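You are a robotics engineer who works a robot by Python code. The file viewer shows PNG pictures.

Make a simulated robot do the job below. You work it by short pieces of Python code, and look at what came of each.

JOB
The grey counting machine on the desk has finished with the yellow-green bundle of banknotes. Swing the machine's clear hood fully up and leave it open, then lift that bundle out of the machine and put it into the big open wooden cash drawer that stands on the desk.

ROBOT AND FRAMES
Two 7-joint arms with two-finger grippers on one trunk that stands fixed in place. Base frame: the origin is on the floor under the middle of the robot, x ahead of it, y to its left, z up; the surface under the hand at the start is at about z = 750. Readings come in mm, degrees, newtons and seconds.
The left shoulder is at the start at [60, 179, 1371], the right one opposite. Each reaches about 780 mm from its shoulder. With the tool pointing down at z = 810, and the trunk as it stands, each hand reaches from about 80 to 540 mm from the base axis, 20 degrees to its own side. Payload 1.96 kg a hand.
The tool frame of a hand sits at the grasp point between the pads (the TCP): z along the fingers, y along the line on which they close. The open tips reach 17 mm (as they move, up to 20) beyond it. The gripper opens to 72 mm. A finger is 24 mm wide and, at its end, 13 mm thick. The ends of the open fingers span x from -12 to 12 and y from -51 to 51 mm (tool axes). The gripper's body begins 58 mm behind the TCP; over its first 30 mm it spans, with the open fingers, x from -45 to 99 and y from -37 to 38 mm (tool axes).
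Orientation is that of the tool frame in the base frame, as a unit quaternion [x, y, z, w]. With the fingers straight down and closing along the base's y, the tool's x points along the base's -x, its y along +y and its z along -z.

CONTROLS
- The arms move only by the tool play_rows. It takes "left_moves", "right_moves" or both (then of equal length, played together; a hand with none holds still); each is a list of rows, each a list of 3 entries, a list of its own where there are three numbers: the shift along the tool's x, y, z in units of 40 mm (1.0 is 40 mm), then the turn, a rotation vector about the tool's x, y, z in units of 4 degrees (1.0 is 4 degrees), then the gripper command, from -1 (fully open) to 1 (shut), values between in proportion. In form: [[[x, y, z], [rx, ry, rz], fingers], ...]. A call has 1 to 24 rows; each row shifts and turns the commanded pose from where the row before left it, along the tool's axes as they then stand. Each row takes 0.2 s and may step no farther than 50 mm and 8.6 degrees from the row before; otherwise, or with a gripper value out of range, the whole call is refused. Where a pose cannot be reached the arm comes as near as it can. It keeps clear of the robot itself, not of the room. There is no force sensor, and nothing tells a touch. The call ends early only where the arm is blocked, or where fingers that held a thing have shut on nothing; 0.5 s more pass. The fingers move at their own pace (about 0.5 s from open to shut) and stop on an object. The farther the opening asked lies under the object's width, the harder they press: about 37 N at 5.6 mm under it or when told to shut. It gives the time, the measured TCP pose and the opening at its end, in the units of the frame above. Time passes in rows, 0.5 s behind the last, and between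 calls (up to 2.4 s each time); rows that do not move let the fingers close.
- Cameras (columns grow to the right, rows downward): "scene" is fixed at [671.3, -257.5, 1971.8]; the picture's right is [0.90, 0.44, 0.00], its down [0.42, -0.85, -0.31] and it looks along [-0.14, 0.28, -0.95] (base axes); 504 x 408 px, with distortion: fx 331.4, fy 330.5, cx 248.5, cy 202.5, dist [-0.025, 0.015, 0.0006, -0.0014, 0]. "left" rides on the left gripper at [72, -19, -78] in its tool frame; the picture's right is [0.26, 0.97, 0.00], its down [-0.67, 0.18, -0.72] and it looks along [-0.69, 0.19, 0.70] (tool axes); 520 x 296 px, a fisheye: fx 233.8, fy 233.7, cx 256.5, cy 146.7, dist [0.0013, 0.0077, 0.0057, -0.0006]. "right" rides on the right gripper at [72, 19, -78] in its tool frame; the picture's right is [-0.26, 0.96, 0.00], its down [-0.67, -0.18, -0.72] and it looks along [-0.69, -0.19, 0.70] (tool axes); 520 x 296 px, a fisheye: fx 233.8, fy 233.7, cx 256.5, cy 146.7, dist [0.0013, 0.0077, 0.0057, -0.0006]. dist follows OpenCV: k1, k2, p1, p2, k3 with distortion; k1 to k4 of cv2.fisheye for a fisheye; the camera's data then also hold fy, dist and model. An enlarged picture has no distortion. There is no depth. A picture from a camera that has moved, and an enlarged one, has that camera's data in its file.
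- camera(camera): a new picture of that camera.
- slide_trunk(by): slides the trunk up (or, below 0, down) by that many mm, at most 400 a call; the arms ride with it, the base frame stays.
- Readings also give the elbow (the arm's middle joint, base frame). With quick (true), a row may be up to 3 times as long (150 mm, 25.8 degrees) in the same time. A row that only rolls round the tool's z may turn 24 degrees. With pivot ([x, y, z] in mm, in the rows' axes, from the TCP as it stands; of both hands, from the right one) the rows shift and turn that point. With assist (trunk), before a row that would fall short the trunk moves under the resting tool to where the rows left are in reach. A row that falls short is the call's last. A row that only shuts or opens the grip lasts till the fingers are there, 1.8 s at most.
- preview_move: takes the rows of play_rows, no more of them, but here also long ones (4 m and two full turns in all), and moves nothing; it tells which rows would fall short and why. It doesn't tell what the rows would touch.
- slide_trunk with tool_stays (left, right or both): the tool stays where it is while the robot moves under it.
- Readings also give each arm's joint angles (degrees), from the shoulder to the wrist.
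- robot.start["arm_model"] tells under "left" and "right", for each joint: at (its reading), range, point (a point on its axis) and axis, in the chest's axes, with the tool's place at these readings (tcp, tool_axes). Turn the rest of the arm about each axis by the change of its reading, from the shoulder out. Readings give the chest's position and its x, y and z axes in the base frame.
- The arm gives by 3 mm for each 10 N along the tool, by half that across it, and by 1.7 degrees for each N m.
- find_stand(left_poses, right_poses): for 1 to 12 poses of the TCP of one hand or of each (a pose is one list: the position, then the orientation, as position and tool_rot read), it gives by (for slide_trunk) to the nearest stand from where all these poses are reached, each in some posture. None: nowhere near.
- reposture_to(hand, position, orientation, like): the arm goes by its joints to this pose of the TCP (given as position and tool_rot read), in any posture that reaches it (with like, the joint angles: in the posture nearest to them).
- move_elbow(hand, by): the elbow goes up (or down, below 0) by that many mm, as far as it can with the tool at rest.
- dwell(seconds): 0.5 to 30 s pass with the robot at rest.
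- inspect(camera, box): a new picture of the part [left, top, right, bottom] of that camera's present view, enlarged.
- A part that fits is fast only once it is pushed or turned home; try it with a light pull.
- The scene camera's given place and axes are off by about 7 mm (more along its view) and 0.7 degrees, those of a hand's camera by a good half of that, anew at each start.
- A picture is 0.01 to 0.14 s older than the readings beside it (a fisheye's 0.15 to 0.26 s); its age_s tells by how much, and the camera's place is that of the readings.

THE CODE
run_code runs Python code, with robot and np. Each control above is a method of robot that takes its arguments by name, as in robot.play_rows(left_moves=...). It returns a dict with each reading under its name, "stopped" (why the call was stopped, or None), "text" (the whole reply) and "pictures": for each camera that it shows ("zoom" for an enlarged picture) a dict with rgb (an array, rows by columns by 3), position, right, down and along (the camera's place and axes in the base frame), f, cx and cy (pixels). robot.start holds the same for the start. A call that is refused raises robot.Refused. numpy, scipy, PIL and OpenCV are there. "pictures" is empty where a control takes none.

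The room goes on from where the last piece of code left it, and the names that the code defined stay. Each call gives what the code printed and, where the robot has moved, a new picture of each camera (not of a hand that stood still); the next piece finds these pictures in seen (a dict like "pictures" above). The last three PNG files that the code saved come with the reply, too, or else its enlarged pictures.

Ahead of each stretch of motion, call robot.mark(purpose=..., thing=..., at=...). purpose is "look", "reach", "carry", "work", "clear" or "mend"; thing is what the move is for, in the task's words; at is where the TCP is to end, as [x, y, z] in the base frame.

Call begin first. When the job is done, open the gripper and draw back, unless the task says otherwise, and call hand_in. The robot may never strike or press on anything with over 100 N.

Request:
begin()

```text
The code runs in /workdir/runs/start0.
t: 0.0
left_position: [325.5, 339.3, 1248.6]
left_tool_rot: [-0.001, 1.0, 0.001, -0.001]
left_grip_width: 72.0
left_joint angles: [29.6, 6.2, -1.5, 129.0, 0.2, 44.8, -31.3]
left_elbow: [113.2, 210.8, 1636.9]
right_position: [338.6, 31.5, 1295.2]
right_tool_rot: [0.0, 1.0, 0.0, -0.001]
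right_grip_width: 72.3
right_joint angles: [-35.1, 7.9, 2.0, 117.0, -0.4, 55.0, 37.3]
right_elbow: [118.2, -136.7, 1633.7]
trunk travel left (down, up): [-916.0, 74.0]
chest position: [1.2, 2.0, 1371.7]
chest axes: [[1.0, -0.0002, -0.001], [0.0002, 1.0, -0.0009], [0.001, 0.0009, 1.0]]
at 0 s; pictures: scene, right, left
```

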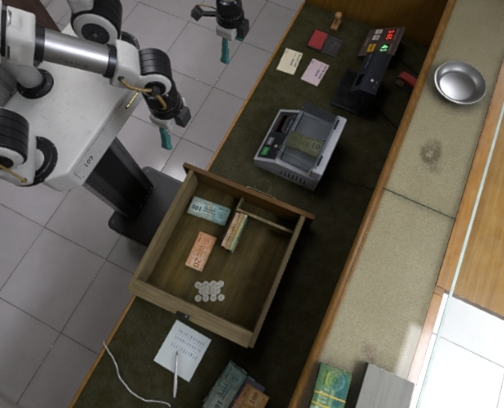

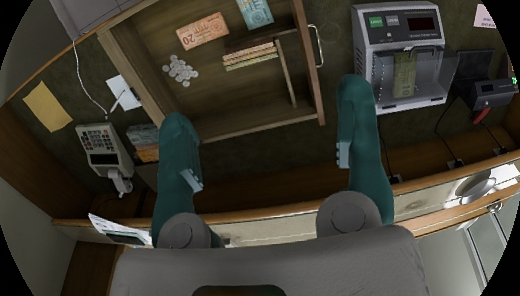

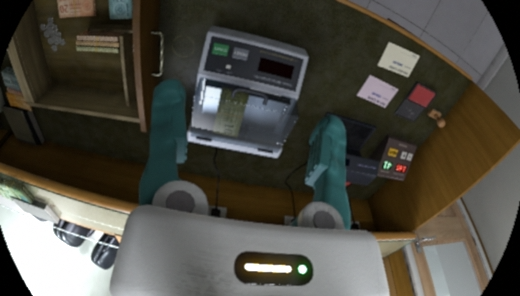

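```python
import json
print(robot.start.keys())
print(robot.start['arm_model'])
for k,p in robot.start['pictures'].items():
    print(k,{a:b for a,b in p.items() if a!='rgb'})
from PIL import Image
z1=robot.inspect(camera='scene',box=[245,95,355,195])
z2=robot.inspect(camera='left',box=[180,20,320,165])
z3=robot.inspect(camera='right',box=[340,0,470,125])
for i,z in enumerate([z1,z2,z3]):
    p=z['pictures']['zoom']
    print(p['rgb'].shape,{a:b for a,b in p.items() if a!='rgb'})
    Image.fromarray(p['rgb']).save(f'z{i}.png')
```

```text
dict_keys(['stopped', 'text', 't', 'left_position', 'left_tool_rot', 'left_grip_width', 'left_joint angles', 'left_elbow', 'right_position', 'right_tool_rot', 'right_grip_width', 'right_joint angles', 'right_elbow', 'trunk travel left (down, up)', 'chest position', 'chest axes', 'pictures', 'arm_model'])
{'left': {'at': [29.62, 6.24, -1.5, 128.99, 0.22, 44.77, -31.29], 'range': [[-129.0, 129.0], [-18.0, 155.0], [-147.0, 147.0], [2.0, 147.0], [-164.0, 164.0], [-115.0, 55.0], [-172.0, 172.0]], 'point': [[58.7, 177.4, -99.4], [58.6, 177.3, 0.6], [66.1, 181.6, 81.1], [113.2, 209.4, 265.3], [194.6, 258.6, 218.6], [322.9, 336.6, 67.7], [323.0, 336.7, -2.3]], 'axis': [[-0.001, -0.0009, 1.0], [-0.4943, 0.8693, 0.0003], [-0.0934, -0.0528, -0.9942], [-0.5167, 0.8561, 0.0031], [-0.6027, -0.3663, 0.709], [-0.5191, 0.8547, 0.0003], [-0.001, -0.001, 1.0]], 'slides': [False, False, False, False, False, False, False], 'tcp': [323.1, 336.8, -120.3], 'tool_axes': [[-1.0, 0.0003, -0.001], [0.0003, 1.0, 0.001], [0.001, 0.001, -1.0]]}, 'right': {'at': [-35.07, 7.85, 2.03, 117.05, -0.35, 55.0, 37.29], 'range': [[-129.0, 129.0], [-18.0, 155.0], [-147.0, 147.0], [2.0, 147.0], [-164.0, 164.0], [-115.0, 55.0], [-172.0, 172.0]], 'point': [[58.7, -179.7, -99.7],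 [58.6, -179.8, 0.3], [67.6, -173.5, 80.5], [115.8, -138.1, 263.1], [197.1, -76.5, 234.2], [336.1, 29.3, 112.7], [336.3, 29.4, 42.7]], 'axis': [[0.001, 0.0009, -1.0], [-0.5746, 0.8184, 0.0001], [0.1108, 0.0776, 0.9908], [-0.603, 0.7977, 0.0049], [0.6532, 0.4973, -0.571], [-0.6058, 0.7956, -0.0001], [0.0025, 0.0018, -1.0]], 'slides': [False, False, False, False, False, False, False], 'tcp': [336.6, 29.7, -75.3], 'tool_axes': [[-1.0, 0.0001, -0.0025], [0.0001, 1.0, 0.0018], [0.0025, 0.0018, -1.0]]}}
scene {'position': array([ 671.3, -257.5, 1971.8]), 'right': array([0.896 , 0.4441, 0.    ]), 'down': array([ 0.4218, -0.8512, -0.3124]), 'along': array([-0.1387,  0.2799, -0.95  ]), 'f': 331.4, 'cx': 248.5, 'cy': 202.5, 'fy': 330.5, 'dist': array([-0.025 ,  0.015 ,  0.0006, -0.0014,  0.    ]), 'model': 'radial', 'age_s': 0.074}
right {'position': array([ 267.3,   50.9, 1372.6]), 'right': array([2.641e-01, 9.645e-01, 1.000e-04]), 'down': array([ 0.6743, -0.1846,  0.715 ]), 'along': array([ 0.6896, -0.1888, -0.6991]), 'f': 233.8, 'cx': 256.5, 'cy': 146.7, 'fy': 233.7, 'dist': array([ 0.0013,  0.0077,  0.0057, -0.0006]), 'model': 'fisheye', 'age_s': 0.211}
left {'position': array([ 253.6,  320.1, 1326.7]), 'right': array([-2.611e-01,  9.653e-01, -1.000e-04]), 'down': array([0.6747, 0.1827, 0.7151]), 'along': array([ 0.6903,  0.1867, -0.699 ]), 'f': 233.8, 'cx': 256.5, 'cy': 146.7, 'fy': 233.7, 'dist': array([ 0.0013,  0.0077,  0.0057, -0.0006]), 'model': 'fisheye', 'age_s': 0.204}
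(408, 504, 3) {'position': array([ 671.3, -257.5, 1971.8]), 'right': array([0.896 , 0.4441, 0.    ]), 'down': array([ 0.4218, -0.8512, -0.3124]), 'along': array([-0.1387,  0.2799, -0.95  ]), 'f': 1340.1, 'cx': 42.2, 'cy': 438.5, 'age_s': 0.074}
(520, 520, 3) {'position': array([ 253.6,  320.1, 1326.7]), 'right': array([-2.611e-01,  9.653e-01, -1.000e-04]), 'down': array([0.6747, 0.1827, 0.7151]), 'along': array([ 0.6903,  0.1867, -0.699 ]), 'f': 734.0, 'cx': 284.7, 'cy': 460.0, 'age_s': 0.204}
(520, 520, 3) {'position': array([ 267.3,   50.9, 1372.6]), 'right': array([2.641e-01, 9.645e-01, 1.000e-04]), 'down': array([ 0.6743, -0.1846,  0.715 ]), 'along': array([ 0.6896, -0.1888, -0.6991]), 'f': 436.8, 'cx': -163.6, 'cy': 516.0, 'age_s': 0.211}
at 0 s; pictures: z0.png, z1.png, z2.png
```

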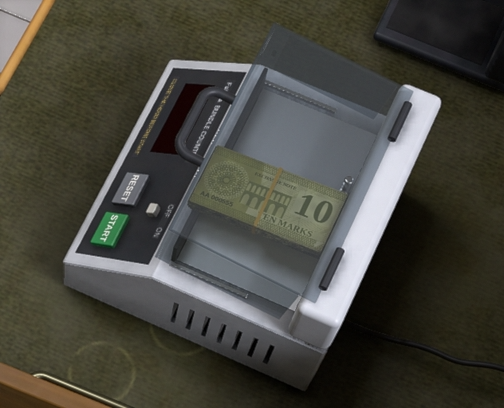

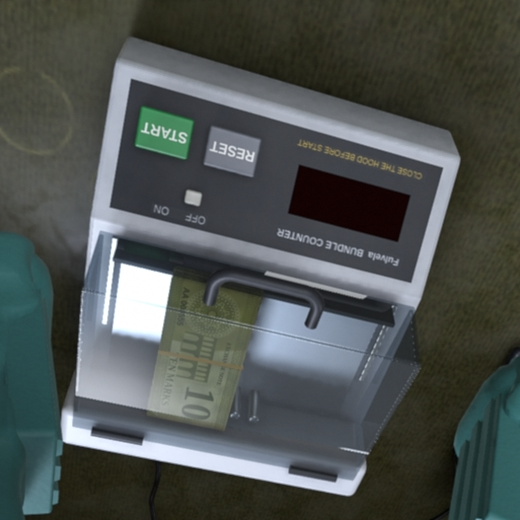

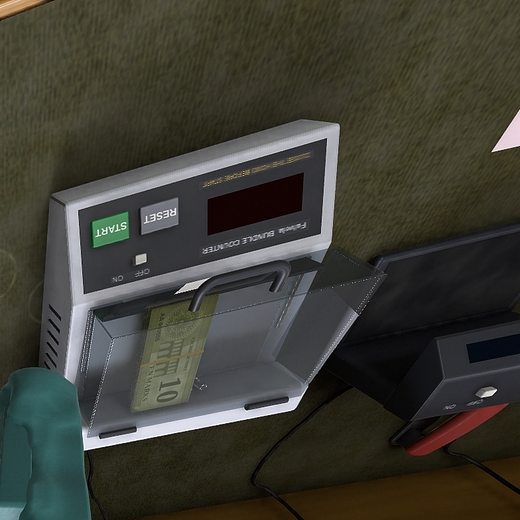

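```python
import cv2
from scipy.spatial.transform import Rotation as R
Z={'s0':z1['pictures']['zoom'],'l0':z2['pictures']['zoom'],'r0':z3['pictures']['zoom']}
def ray(p,u,v):
    f=p['f'];fy=p.get('fy',f)
    if 'dist' in p and p['dist'] is not None:
        K=np.array([[f,0,p['cx']],[0,fy,p['cy']],[0,0,1.]])
        pt=np.array([[[u,v]]],float)
        if p['model']=='fisheye': x,y=cv2.fisheye.undistortPoints(pt,K,np.array(p['dist'],float))[0,0]
        else: x,y=cv2.undistortPoints(pt,K,np.array(p['dist'],float))[0,0]
    else: x=(u-p['cx'])/f;y=(v-p['cy'])/fy
    d=np.array(p['right'])*x+np.array(p['down'])*y+np.array(p['along'])
    return np.array(p['position'],float),d/np.linalg.norm(d)
def proj(p,P):
    P=np.atleast_2d(np.array(P,float))-np.array(p['position'])
    c=np.stack([P@p['right'],P@p['down'],P@p['along']],1)
    f=p['f'];fy=p.get('fy',f)
    K=np.array([[f,0,p['cx']],[0,fy,p['cy']],[0,0,1.]])
    if 'dist' in p and p['dist'] is not None:
        if p['model']=='fisheye': return cv2.fisheye.projectPoints(c[None],np.zeros(3),np.zeros(3),K,np.array(p['dist'],float))[0][0]
        return cv2.projectPoints(c,np.zeros(3),np.zeros(3),K,np.array(p['dist'],float))[0][:,0]
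    return np.stack([c[:,0]/c[:,2]*f+p['cx'],c[:,1]/c[:,2]*fy+p['cy']],1)
def tri(obs):
    A=np.zeros((3,3));b=np.zeros(3);rs=[]
    for p,u,v in obs:
        o,d=ray(p,u,v);M=np.eye(3)-np.outer(d,d);A+=M;b+=M@o;rs.append((o,M))
    X=np.linalg.solve(A,b)
    return X.round(1),[round(float(np.linalg.norm(M@(X-o))),1) for o,M in rs]
def onz(p,u,v,z):
    o,d=ray(p,u,v);return (o+d*(z-o[2])/d[2]).round(1)
def zoom(cam,box,name,scale=2):
    p=robot.inspect(camera=cam,box=box)['pictures']['zoom'];Z[name]=p
    im=Image.fromarray(p['rgb']);im=im.resize((im.width*scale,im.height*scale),Image.LANCZOS);im.save(name+'.png')
    q=dict(p);q['f']=p['f']*scale;q['cx']=(p['cx']+.5)*scale-.5;q['cy']=(p['cy']+.5)*scale-.5;q['rgb']=np.array(im);Z[name]=q
    return q
zoom('scene',[262,100,352,178],'s1')
zoom('left',[188,60,308,165],'l1')
zoom('right',[360,25,465,120],'r1')
```

```text
at 0 s; pictures: s1.png, l1.png, r1.png
```

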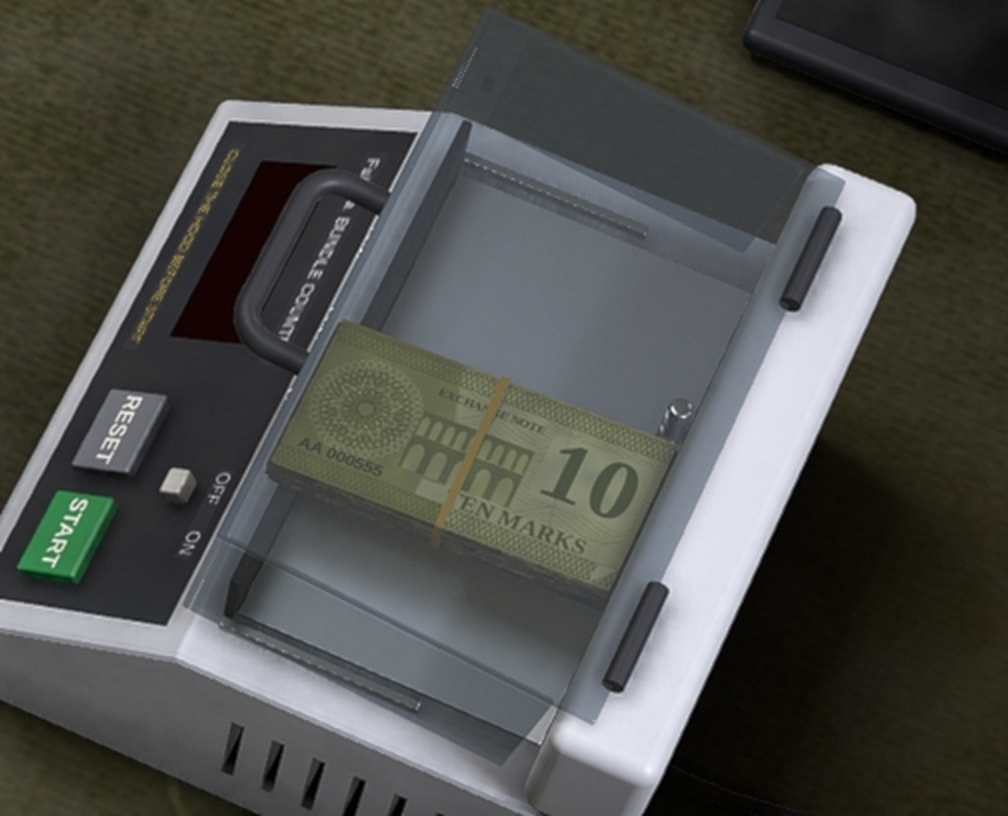

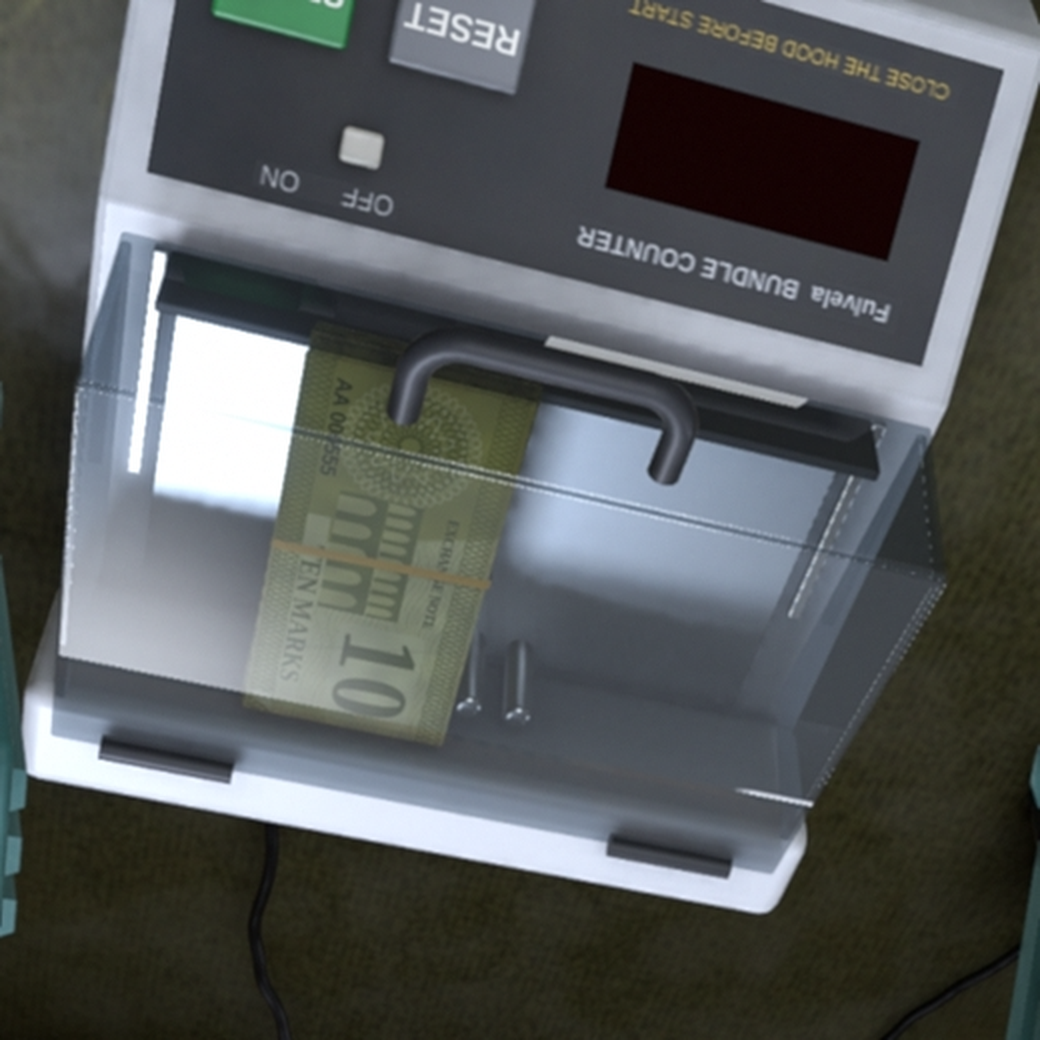

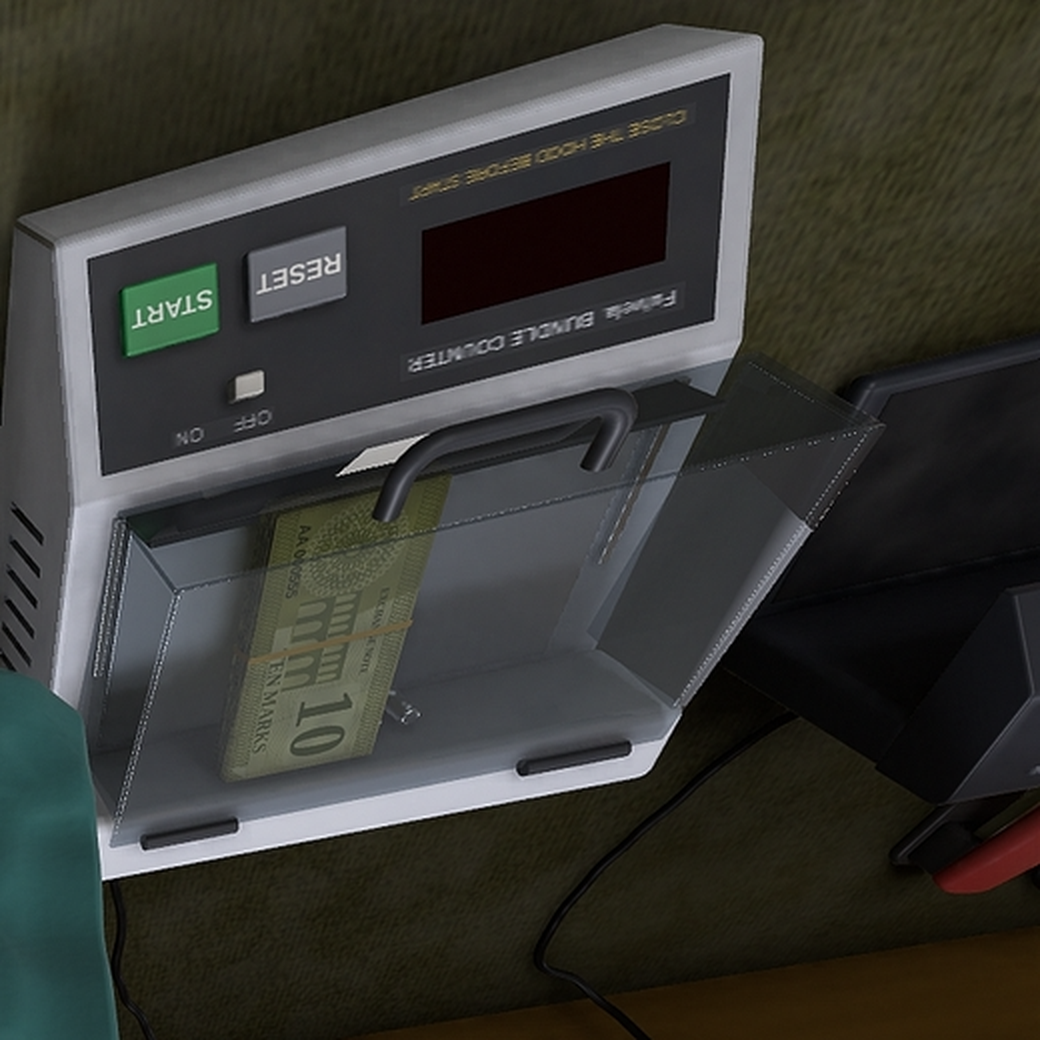

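```python
C={
'h1o':dict(s1=(614,686),l1=(101,747),r1=(143,843)),
'h1i':dict(s1=(659,586),l1=(233,771),r1=(238,826)),
'h2i':dict(s1=(790,305),l1=(609,846),r1=(519,767)),
'h2o':dict(s1=(832,211),l1=(731,868),r1=(632,749)),
'hb1':dict(l1=(402,416),r1=(384,514)),
'hb2':dict(l1=(663,475),r1=(594,464)),
'd1':dict(s1=(262,161),l1=(920,141),r1=(670,162)),
'd2':dict(s1=(171,336),l1=(634,63),r1=(422,231)),
'd3':dict(l1=(606,186),r1=(421,325)),
'd4':dict(l1=(888,260),r1=(666,260)),
'sw':dict(s1=(175,482),l1=(361,148),r1=(250,385)),
'p1':dict(s1=(230,122),l1=(1002,71),r1=(729,73)),
'p2':dict(s1=(166,626),l1=(148,171),r1=(103,476)),
'p3':dict(l1=(922,366),r1=(714,320)),
'b_r-':dict(s1=(606,592),l1=(243,706),r1=(224,778)),
'b_r+':dict(s1=(675,445),l1=(443,745),r1=(372,757)),
'b_f-':dict(s1=(268,462),l1=(310,345),r1=(276,515)),
'band+':dict(s1=(505,379),l1=(490,585),r1=(412,622)),
'band-':dict(s1=(440,525),l1=(274,544),r1=(250,659)),
'hood_tf+':dict(s1=(487,8),l1=(946,577),r1=(884,425)),
'hood_tf-':dict(s1=(219,538),l1=(77,385),r1=(176,592)),
'hood_bf-':dict(s1=(185,608),l1=(122,233),r1=(115,515)),
'hood_bf+':dict(l1=(930,428),r1=(750,352)),
'pin':dict(s1=(681,408),l1=(516,715),r1=(411,714)),
}
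for k,o in C.items():
    print(k,tri([(Z[n],*uv) for n,uv in o.items()]), tri([(Z[n],*uv) for n,uv in o.items() if n!='s1'])[0])
```

```text
h1o (array([669.9, 282.5, 914.5]), [3.5, 4.9, 4.3]) [655.6 279.2 927.7]
h1i (array([668.9, 322.8, 916.4]), [3.7, 5.7, 5.0]) [652.2 317.6 931.9]
h2i (array([668.9, 441.6, 916.9]), [3.9, 5.5, 4.8]) [651.7 431.4 932.9]
h2o (array([667.9, 482.1, 919.6]), [3.9, 6.6, 5.9]) [647.  468.2 939.3]
hb1 (array([516.2, 341.7, 933.2]), [1.2, 1.2]) [516.2 341.7 933.2]
hb2 (array([514.6, 407.6, 936.1]), [0.8, 0.8]) [514.6 407.6 936.1]
d1 (array([463. , 473.7, 826.1]), [3.9, 4.2, 6.5]) [452.9 462.6 847.9]
d2 (array([463.4, 391. , 823.4]), [3.8, 3.9, 6.4]) [454.3 384.4 842.7]
d3 (array([482.6, 384.5, 857.2]), [1.3, 1.3]) [482.6 384.5 857.2]
d4 (array([480.4, 462.4, 863.6]), [1.1, 1.1]) [480.4 462.4 863.6]
sw (array([494.7, 323.9, 847.3]), [3.7, 3.7, 6.2]) [485.1 320.1 864.8]
p1 (array([442.5, 491.2, 815.1]), [4.0, 4.3, 6.9]) [432.8 479.  838. ]
p2 (array([516.3, 269.9, 847.2]), [3.4, 3.7, 5.7]) [506.6 267.9 863.5]
p3 (array([502.4, 479.7, 875.1]), [0.9, 0.9]) [502.4 479.7 875.1]
b_r- (array([653.6, 321.5, 900.5]), [3.6, 4.8, 5.4]) [638.2 316.7 915.9]
b_r+ (array([653.8, 383.1, 903.5]), [3.0, 5.0, 4.7]) [639.1 376.6 918.3]
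b_f- (array([528.3, 320.3, 894.5]), [3.1, 3.5, 4.9]) [518.9 316.8 908.1]
band+ (array([589.9, 383.5, 899.8]), [3.4, 4.5, 5.4]) [576.2 376.6 916.2]
band- (array([592. , 321.5, 898.2]), [3.6, 4.5, 5.4]) [578.9 317.  913.5]
hood_tf+ (array([528.4, 494.1, 936.3]), [3.8, 5.3, 5.8]) [514.1 480.3 955.4]
hood_tf- (array([530.2, 267.7, 931.4]), [3.1, 3.4, 5.1]) [521.  266.  943.8]
hood_bf- (array([522.8, 267.4, 871. ]), [3.1, 3.5, 4.8]) [514.  265.5 884.7]
hood_bf+ (array([509.9, 482.8, 892.6]), [1.1, 1.1]) [509.9 482.8 892.6]
pin (array([649.1, 406.2, 887.2]), [4.2, 6.0, 5.7]) [630.7 396.6 906.4]
at 0 s; pictures: none, as the robot has not moved
```

```python
zoom('scene',[115,155,335,355],'s2')
zoom('left',[10,0,190,150],'l2')
zoom('right',[95,0,345,160],'r2')
```

```text
at 0 s; pictures: s2.png, l2.png, r2.png
```

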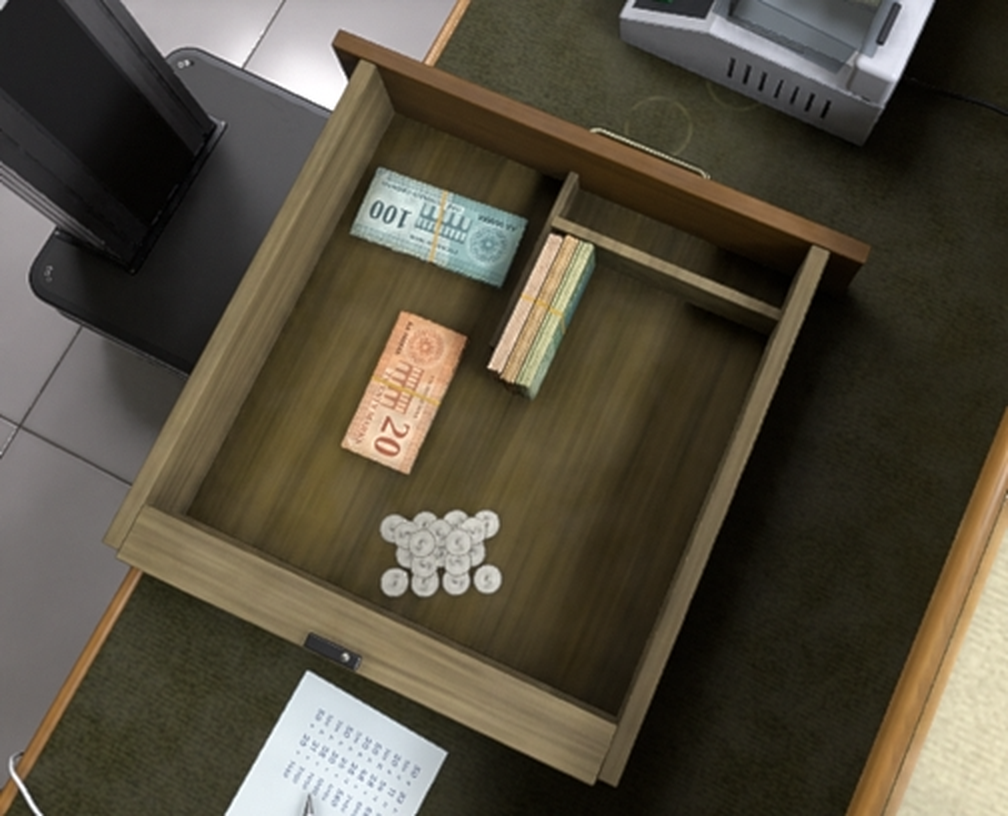

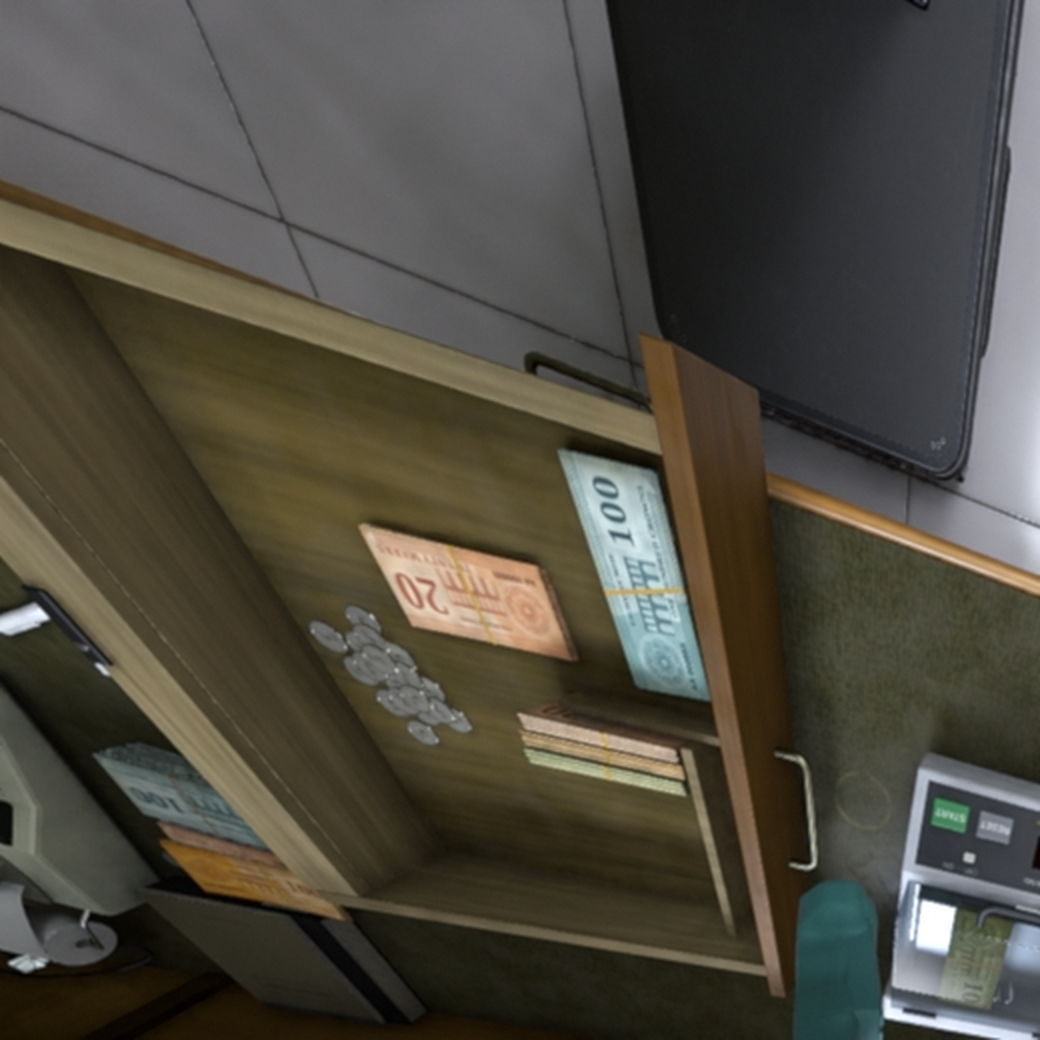

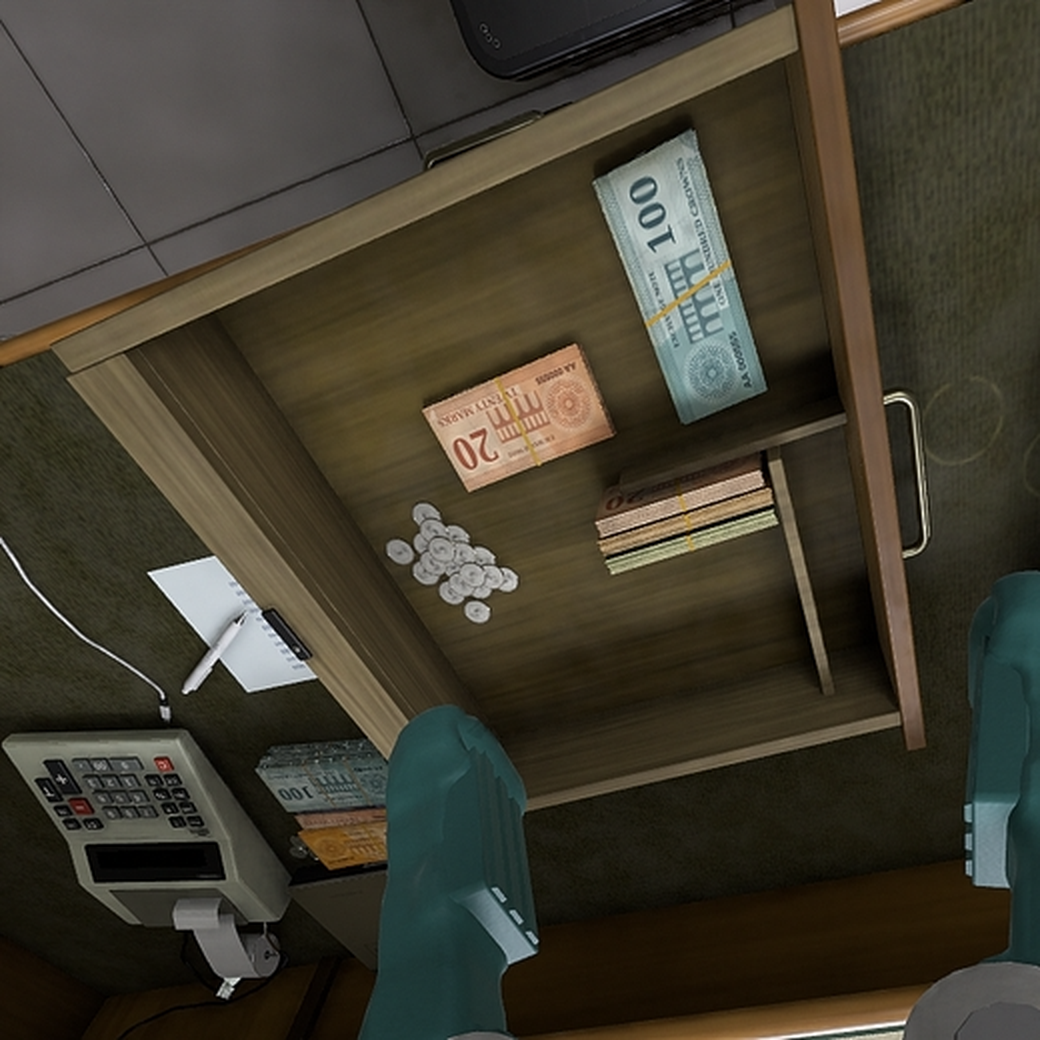

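```python
zoom('scene',[265,15,365,96],'s3')
zoom('left',[345,30,455,130],'l3')
zoom('right',[450,0,520,60],'r3')
```

```text
at 0 s; pictures: s3.png, l3.png, r3.png
```

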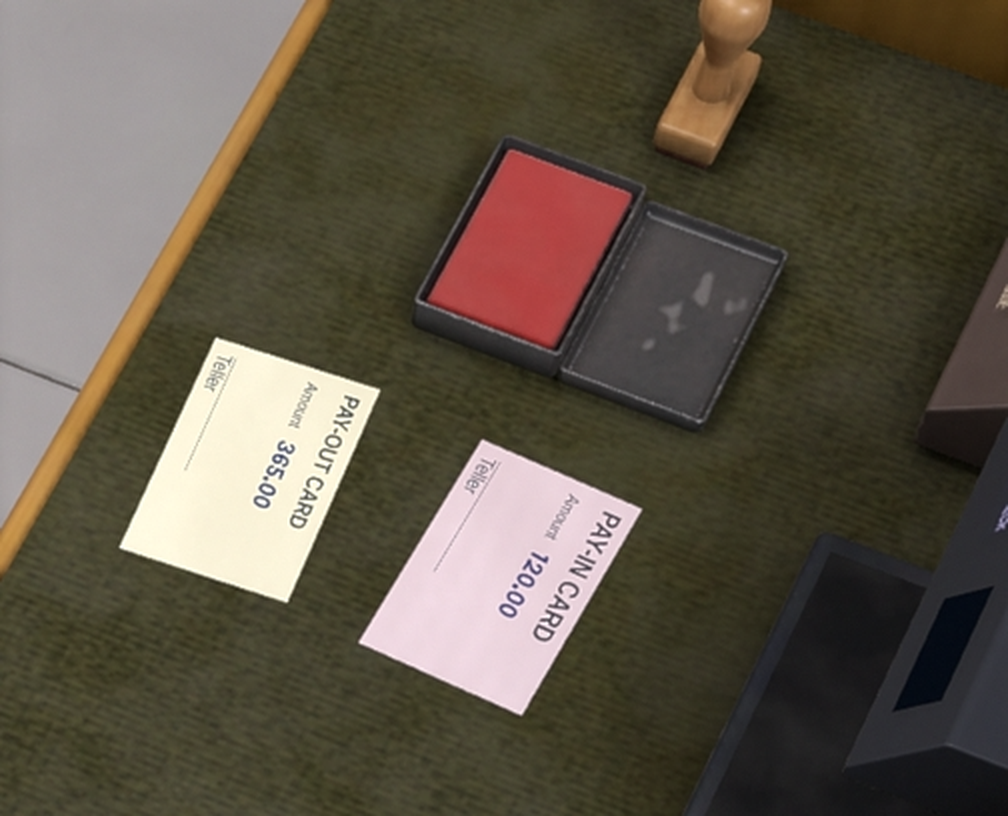

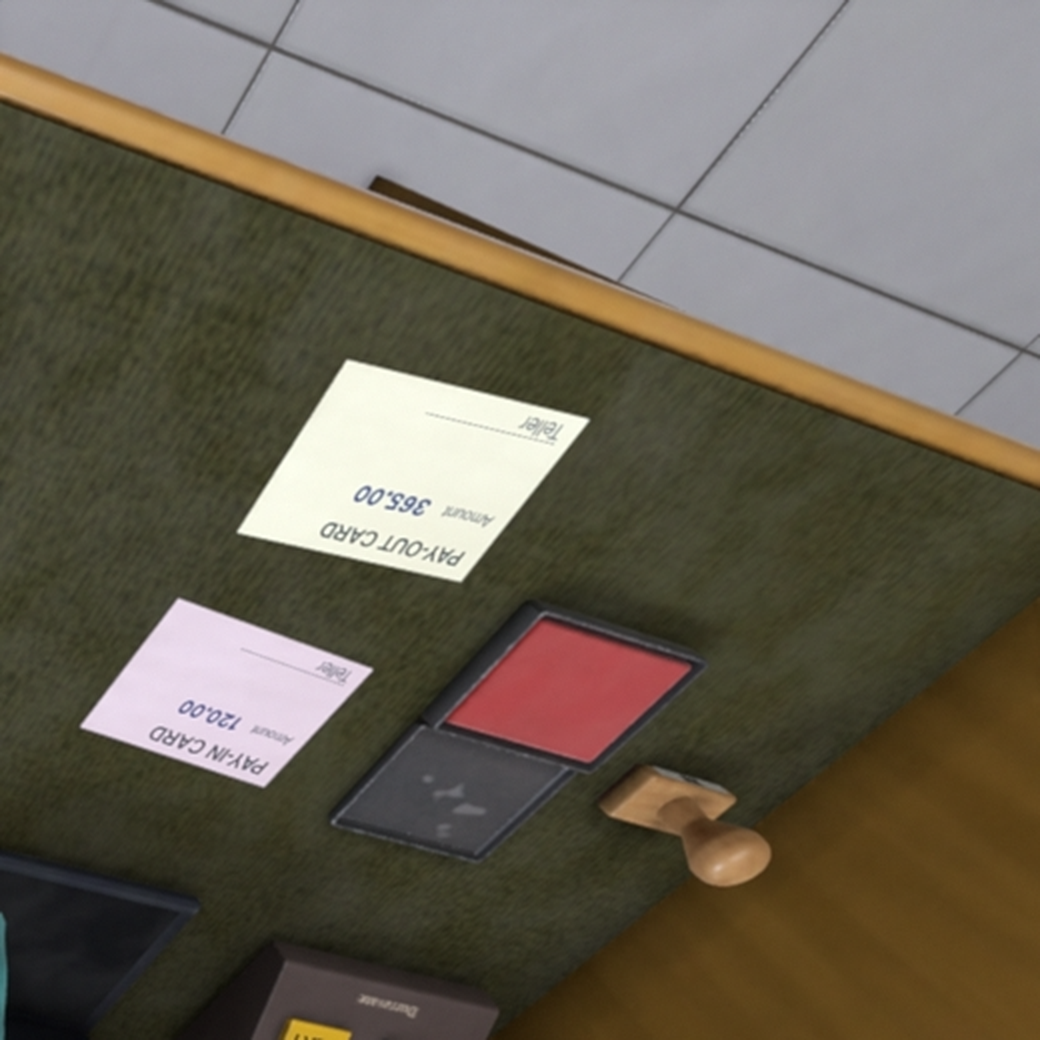

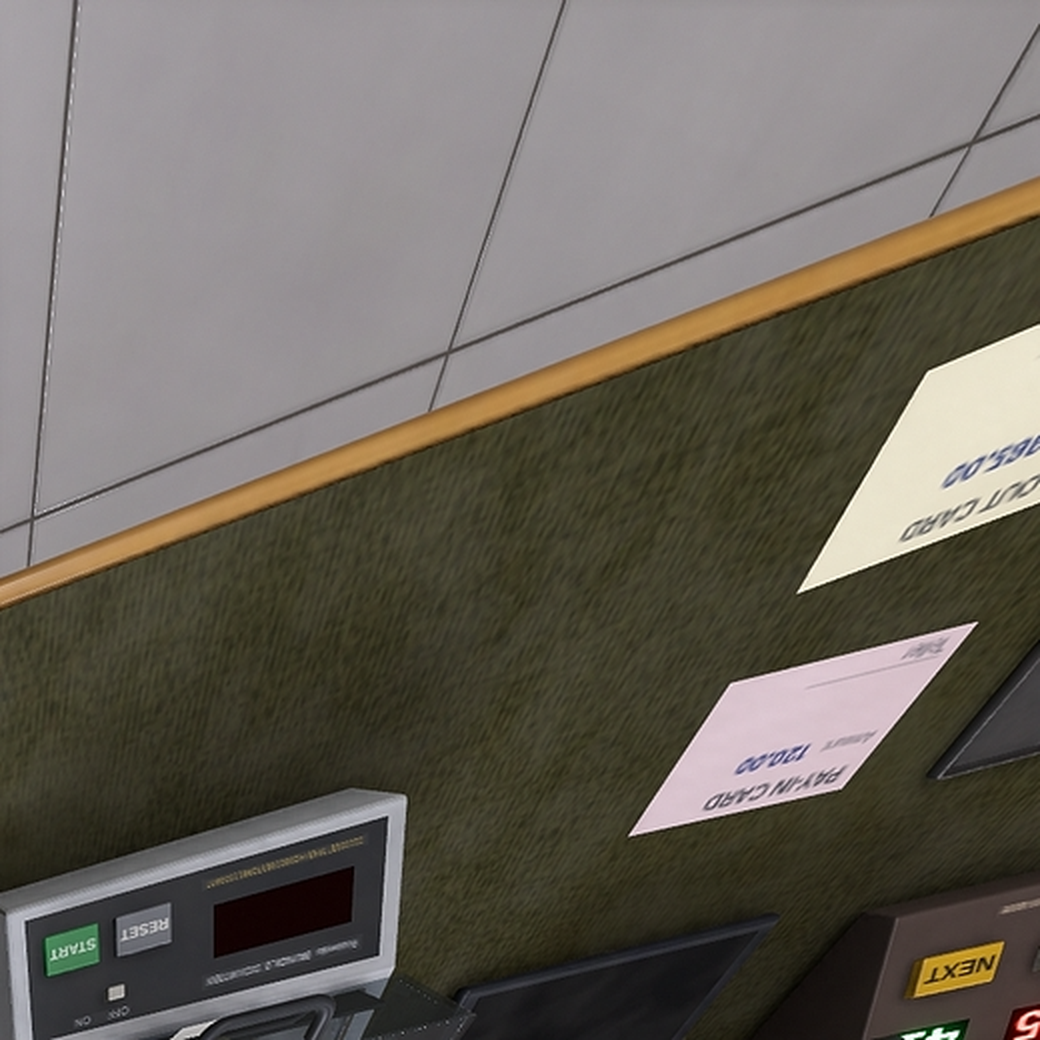

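```python
C.update({
'y1':dict(s3=(120,547),l3=(347,360),r3=(928,371)),
'y2':dict(s3=(287,602),l3=(237,533),r3=(797,593)),
'y3':dict(s3=(380,389),l3=(462,582)),
'y4':dict(s3=(216,338),l3=(590,418)),
'k1':dict(s3=(359,642),l3=(179,598),r3=(730,684)),
'k2':dict(s3=(521,715),l3=(80,726),r3=(629,836)),
'k3':dict(s3=(642,509),l3=(264,787),r3=(841,789)),
'k4':dict(s3=(483,439),l3=(373,668),r3=(978,622)),
'o1':dict(s2=(342,446),l2=(360,525),r2=(422,409)),
'o2':dict(s2=(409,473),l2=(412,625),r2=(470,491)),
'o3':dict(s2=(467,336),l2=(574,660),r2=(613,434)),
'o4':dict(s2=(401,311),l2=(540,567),r2=(578,344)),
'c1':dict(s2=(350,233),l2=(558,450),r2=(593,182)),
'c2':dict(s2=(501,286),l2=(637,686),r2=(684,423)),
'c3':dict(s2=(527,219),r2=(767,389)),
'c4':dict(s2=(380,168),r2=(693,129)),
'dr_f1':dict(s2=(340,30),l2=(672,343)),
'dr_f2':dict(s2=(870,246),l2=(785,996),r2=(925,746)),
'dr_f3':dict(s2=(863,264),l2=(770,994),r2=(907,750)),
'dr_b1':dict(s2=(103,541),r2=(51,346)),
'coin1':dict(s2=(487,579),l2=(423,733),r2=(477,611)),
'coin2':dict(s2=(394,582),l2=(327,636),r2=(399,551)),
'pap':dict(s2=(308,671)),
})
del C['pap']
from scipy.optimize import least_squares
CAM={n:{'s':'scene','l':'left','r':'right'}[n[0]] for n in Z}
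def corr(p,e):
    B=np.stack([p['right'],p['down'],p['along']],1)
    q=dict(p);q['position']=np.array(p['position'])+B@e[:3]
    B2=B@R.from_rotvec(np.radians(e[3:])).as_matrix()
    q['right'],q['down'],q['along']=B2.T
    return q
desk=['y1','y2','y3','y4','k1','k2','k3','k4']
def BA():
    keys=list(C)
    X0=np.array([tri([(Z[n],*uv) for n,uv in C[k].items()])[0] for k in keys])
    ci={'s':0,'l':1,'r':2}
    def res(x):
        E=x[:18].reshape(3,6);X=x[19:].reshape(-1,3);r=[]
        cz={n:corr(Z[n],E[ci[n[0]]]) for n in Z}
        for k,P in zip(keys,X):
            for n,uv in C[k].items(): r+=list((proj(cz[n],P)[0]-uv)/2.0)
            if k in desk: r.append((P[2]-x[18])/0.3)
        r.append((x[18]-750.5)/3)
        r+=list(E[0]/[4,4,7,.45,.45,.45])+list(E[1]/[2.3,2.3,3.5,.25,.25,.25])+list(E[2]/[2.3,2.3,3.5,.25,.25,.25])
        return np.array(r)
    s=least_squares(res,np.r_[np.zeros(18),750,X0.ravel()],loss='soft_l1',x_scale='jac')
    print('cost',s.cost,len(s.fun),'desk',s.x[18],np.abs(s.fun).max())
    E=s.x[:18].reshape(3,6);print(E.round(2))
    return dict(zip('slr',E)),dict(zip(keys,s.x[19:].reshape(-1,3)))
E,P=BA()
for k in P: print(k,P[k].round(1))
def cz(n): return corr(Z[n],E[n[0]])
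```

```text
cost 22.957271802733093 279 desk 749.6950365420784 2.177224042023835
[[-1.08 -0.54 13.5   0.11 -0.1   0.56]
 [ 1.72  1.45 -5.03 -0.02  0.12  0.  ]
 [-1.45  0.36  7.62 -0.21 -0.05 -0.08]]
h1o [669.2 279.8 915.6]
h1i [668.7 320.  916.6]
h2i [669.8 439.5 916. ]
h2o [669.1 480.3 917.4]
hb1 [528.5 345.1 916.6]
hb2 [528.8 415.4 916.3]
d1 [465.3 474.9 819.9]
d2 [465.2 390.7 819.4]
d3 [494.6 390.7 834.7]
d4 [494.3 474.7 836.6]
sw [495.9 322.5 845.5]
p1 [444.8 493.  808.2]
p2 [516.9 267.9 847.1]
p3 [517.9 493.4 848.1]
b_r- [653.7 318.8 901.4]
b_r+ [654.2 381.1 902. ]
b_f- [529.5 318.7 892.8]
band+ [591.2 381.8 898.1]
band- [592.7 319.2 898. ]
hood_tf+ [530.9 494.7 931.5]
hood_tf- [531.1 265.6 931.1]
hood_bf- [523.4 265.4 870.7]
hood_bf+ [526.  496.8 866.6]
pin [649.8 404.  886.3]
y1 [326.9 724.4 749.7]
y2 [406.6 729.5 749.7]
y3 [398.2 856.6 749.7]
y4 [318.4 850.6 749.7]
k1 [444.  723.4 749.7]
k2 [523.4 718.8 749.7]
k3 [531.  845.6 749.7]
k4 [451.2 850.2 749.7]
o1 [ 387.2 -210.2  758.9]
o2 [ 451.4 -205.1  762. ]
o3 [441.7 -74.4 761.4]
o4 [377.7 -78.6 760.2]
c1 [299.  -34.8 762.8]
c2 [447.7 -19.6 765.1]
c3 [441.   47.3 766.8]
c4 [292.3  32.9 763.2]
dr_f1 [229.3 107.6 866.2]
dr_f2 [731.9 126.2 867.7]
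dr_f3 [732.3 109.2 868.2]
dr_b1 [ 277.9 -361.7  864.9]
coin1 [ 555.  -254.7  755.6]
coin2 [ 483.5 -292.3  756.1]
at 0 s; pictures: none, as the robot has not moved
```

```python
zoom('scene',[278,120,328,160],'s4')
zoom('left',[205,70,275,140],'l4')
zoom('right',[378,45,438,105],'r4')
```

```text
at 0 s; pictures: s4.png, l4.png, r4.png
```

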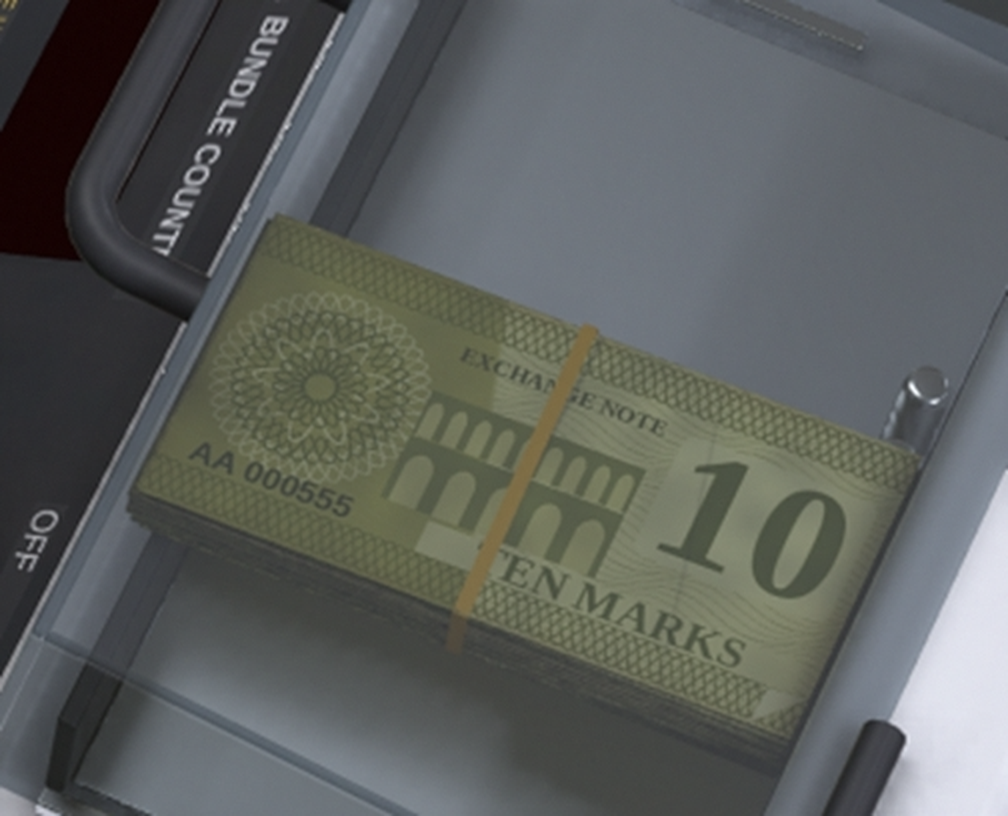

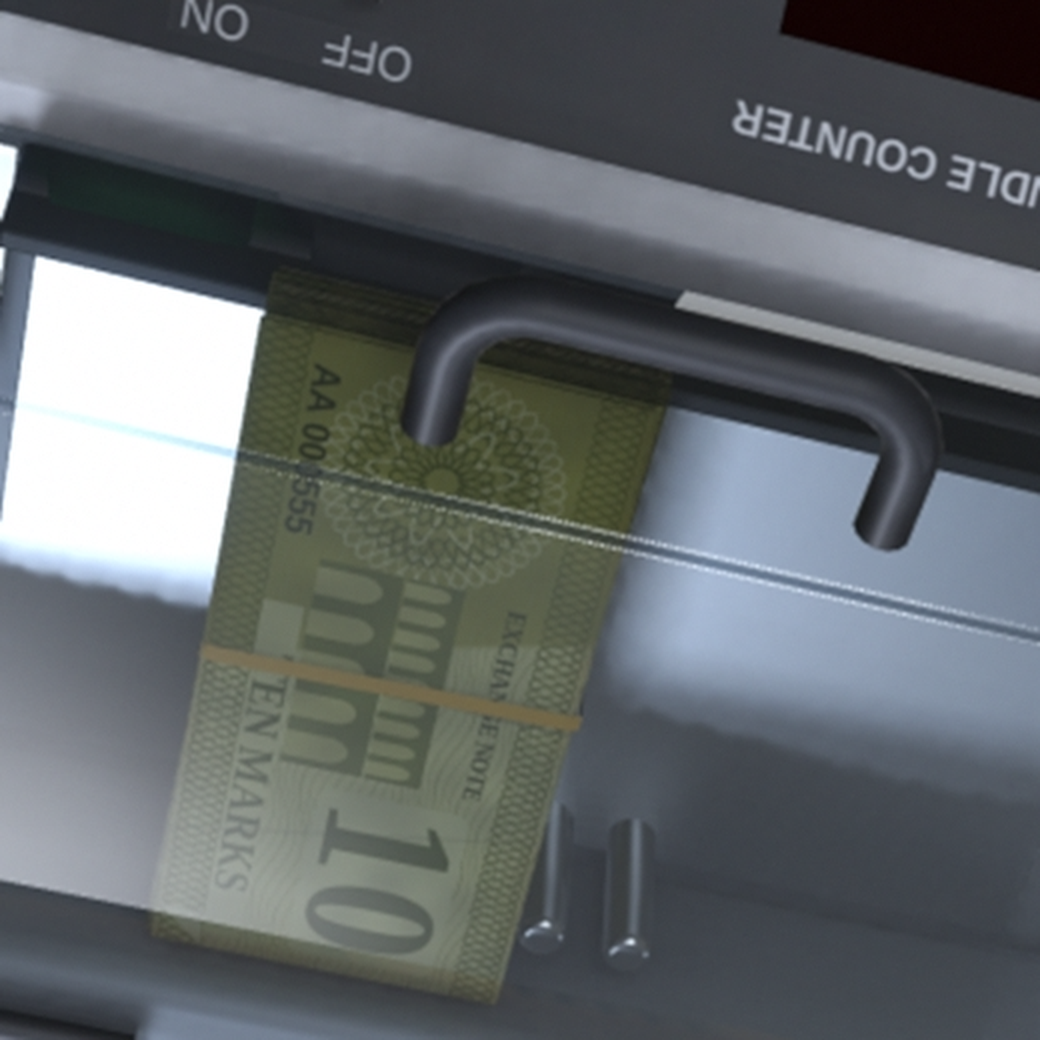

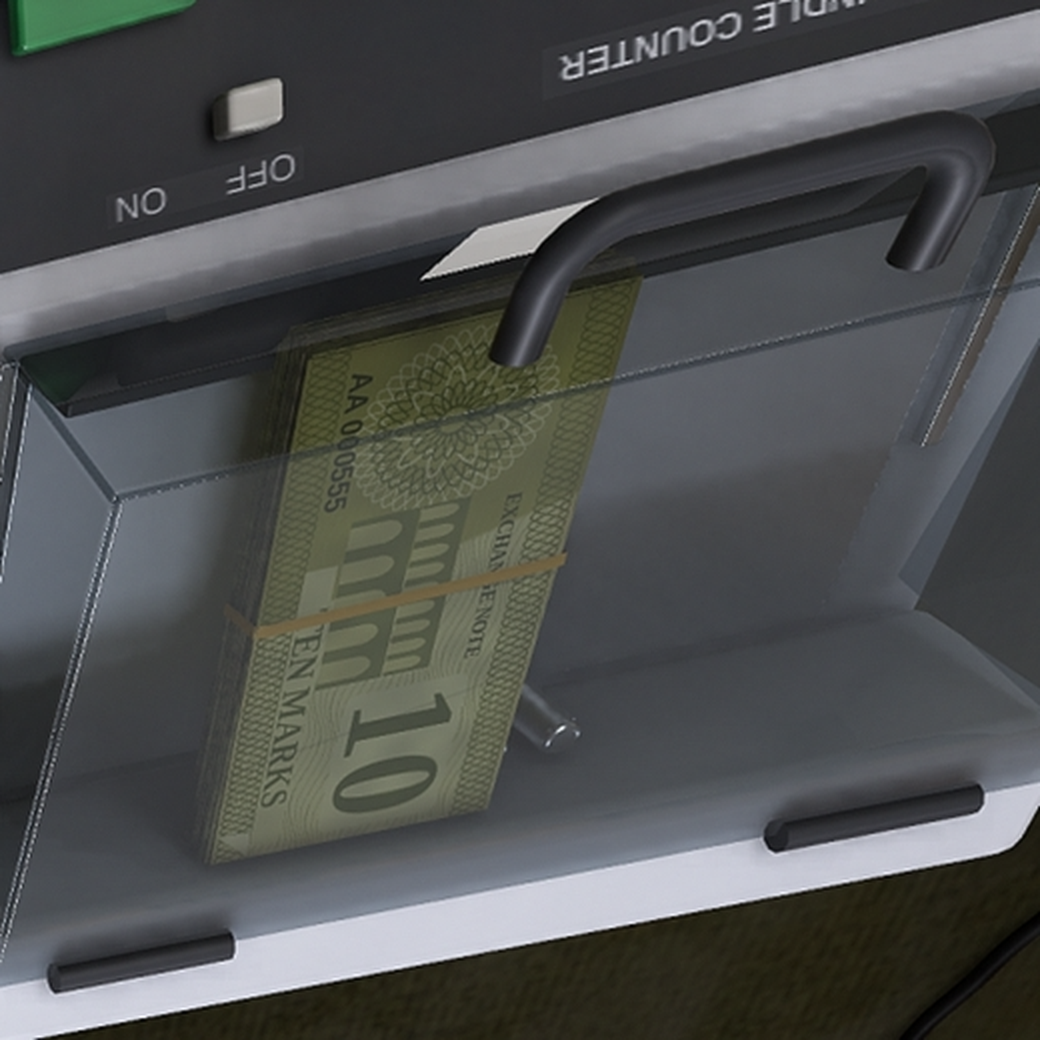

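```python
def ony(p,u,v,y):
    o,d=ray(p,u,v);return (o+d*(y-o[1])/d[1]).round(1)
def onx(p,u,v,x):
    o,d=ray(p,u,v);return (o+d*(x-o[0])/d[0]).round(1)
def T(**o): return tri([(cz(n),*uv) for n,uv in o.items()])
# bar along y: intersect in xz
def xz(obs):
    A=[];b=[]
    for n,u,v in obs:
        o,d=ray(cz(n),u,v);nn=np.array([d[2],-d[0]]);nn/=np.linalg.norm(nn);A.append(nn);b.append(nn@o[[0,2]])
    A=np.array(A);b=np.array(b);X=np.linalg.lstsq(A,b,rcond=None)[0];return X.round(1),(A@X-b).round(1)
print('bar',xz([('l4',600,317),('l4',800,367),('r4',700,192),('r4',850,157),('s4',132,90),('s4',107,150)]))
print('edgeA',xz([('l4',605,286),('s4',108,80)]),'edgeB',xz([('l4',595,349),('s4',158,100)]))
print('hb',T(l4=(431,428),r4=(515,354)),T(l4=(881,533),r4=(913,259)))
print('bundle f-',T(s4=(135,487),l4=(266,315),r4=(305,354)))
print('bundle f+',T(s4=(277,216),l4=(665,410),r4=(640,279)))
print('bundle r-',T(s4=(790,741),l4=(151,935),r4=(208,864)))
print('bundle r+',T(s4=(916,457),l4=(497,1004),r4=(488,812)))
print('band top',T(s4=(461,612),l4=(203,651),r4=(257,632)),'bottom',T(s4=(453,652),r4=(224,607)))
print('fence top',T(s4=(67,724),l1=(158,302),r4=(66,410)))
print('pin',T(s4=(927,385),l4=(628,951),r4=(562,733)), onz(cz('l4'),542,935,886), onx(cz('l4'),632,825,647))
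print('floor corner',T(s1=(753,290),r1=(545,658)))
print('rear corners',T(s1=(910,200),l1=(770,908),r1=(645,772)), onz(cz('s1'),655,775,912))
for nm,uv in dict(in_fl=(392,112),in_bl=(186,514),rim_fl=(378,66),rim_bl=(148,504),rim_br=(616,724),rim_fr=(812,248)).items():
    print(nm,onz(cz('s2'),*uv,755 if nm[0]=='i' else 862))
print('div',T(s2=(558,222),r2=(772,458)),T(s2=(779,313),r2=(828,692)))
print('standing',T(s2=(530,392),r2=(612,573)),T(s2=(594,244),r2=(777,522)),T(s2=(488,367),r2=(596,522)))
print('rim',T(s2=(148,504),r2=(123,352)),T(s2=(812,248),r2=(899,712)))
for uv in [(380,525),(500,520),(380,590),(502,590),(300,400),(280,500),(620,450),(600,600)]: print(uv,onz(cz('s2'),*uv,755))
```

```text
bar (array([501.4, 921.3]), array([-0.7, -0.3,  0.3,  0.8, -0.5,  0.4]))
edgeA (array([496.1, 920.5]), array([-0., -0.])) edgeB (array([505.9, 921.4]), array([0., 0.]))
hb (array([528.6, 345.7, 916.2]), [0.0, 0.0]) (array([529.1, 415.6, 916.1]), [0.1, 0.1])
bundle f- (array([530.1, 318.7, 893.4]), [0.4, 0.5, 0.8])
bundle f+ (array([531.1, 381.2, 893.4]), [0.5, 0.5, 0.4])
bundle r- (array([654.7, 319. , 901.1]), [0.1, 0.2, 0.3])
bundle r+ (array([654.2, 380.6, 902.6]), [0.8, 0.7, 0.7])
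band top (array([592.6, 318.9, 898.1]), [0.0, 0.1, 0.2]) bottom (array([593.4, 318.6, 883.6]), [0.1, 0.1])
fence top (array([536.3, 277.6, 879.1]), [0.3, 0.4, 0.4])
pin (array([649.9, 404.2, 885.9]), [0.2, 0.4, 0.5]) [650.5 388.  886. ] [647.  403.2 854.3]
floor corner (array([655.5, 478. , 857.6]), [0.4, 0.4])
rear corners (array([692.7, 501.7, 909. ]), [0.3, 0.4, 0.6]) [693.6 258.1 912. ]
in_fl [272.7  90.3 755. ]
in_bl [ 291.8 -321.4  755. ]
rim_fl [275.5  93.  862. ]
rim_bl [ 293.7 -321.9  862. ]
rim_br [ 702.1 -306.3  862. ]
rim_fr [688.9 105.8 862. ]
div (array([474.8,  43.6, 811.2]), [2.5, 2.5]) (array([686.3,  51.5, 820.1]), [1.5, 1.5])
standing (array([ 523.4, -101.9,  818.3]), [0.6, 0.6]) (array([515.3,  36.9, 825.2]), [1.0, 1.0]) (array([481. , -98.7, 818.4]), [0.2, 0.2])
rim (array([ 293. , -322.5,  863.7]), [1.4, 1.4]) (array([689. , 105.7, 864.5]), [0.8, 0.8])
(380, 525) [ 449.6 -255.4  755. ]
(500, 520) [ 542.1 -205.8  755. ]
(380, 590) [ 475.9 -303.2  755. ]
(502, 590) [ 570.5 -257.4  755. ]
(300, 400) [ 331.9 -190.6  755. ]
(280, 500) [ 360. -275.  755.]
(620, 450) [ 610.4 -105.3  755. ]
(600, 600) [ 650.1 -228.   755. ]
at 0 s; pictures: none, as the robot has not moved
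```

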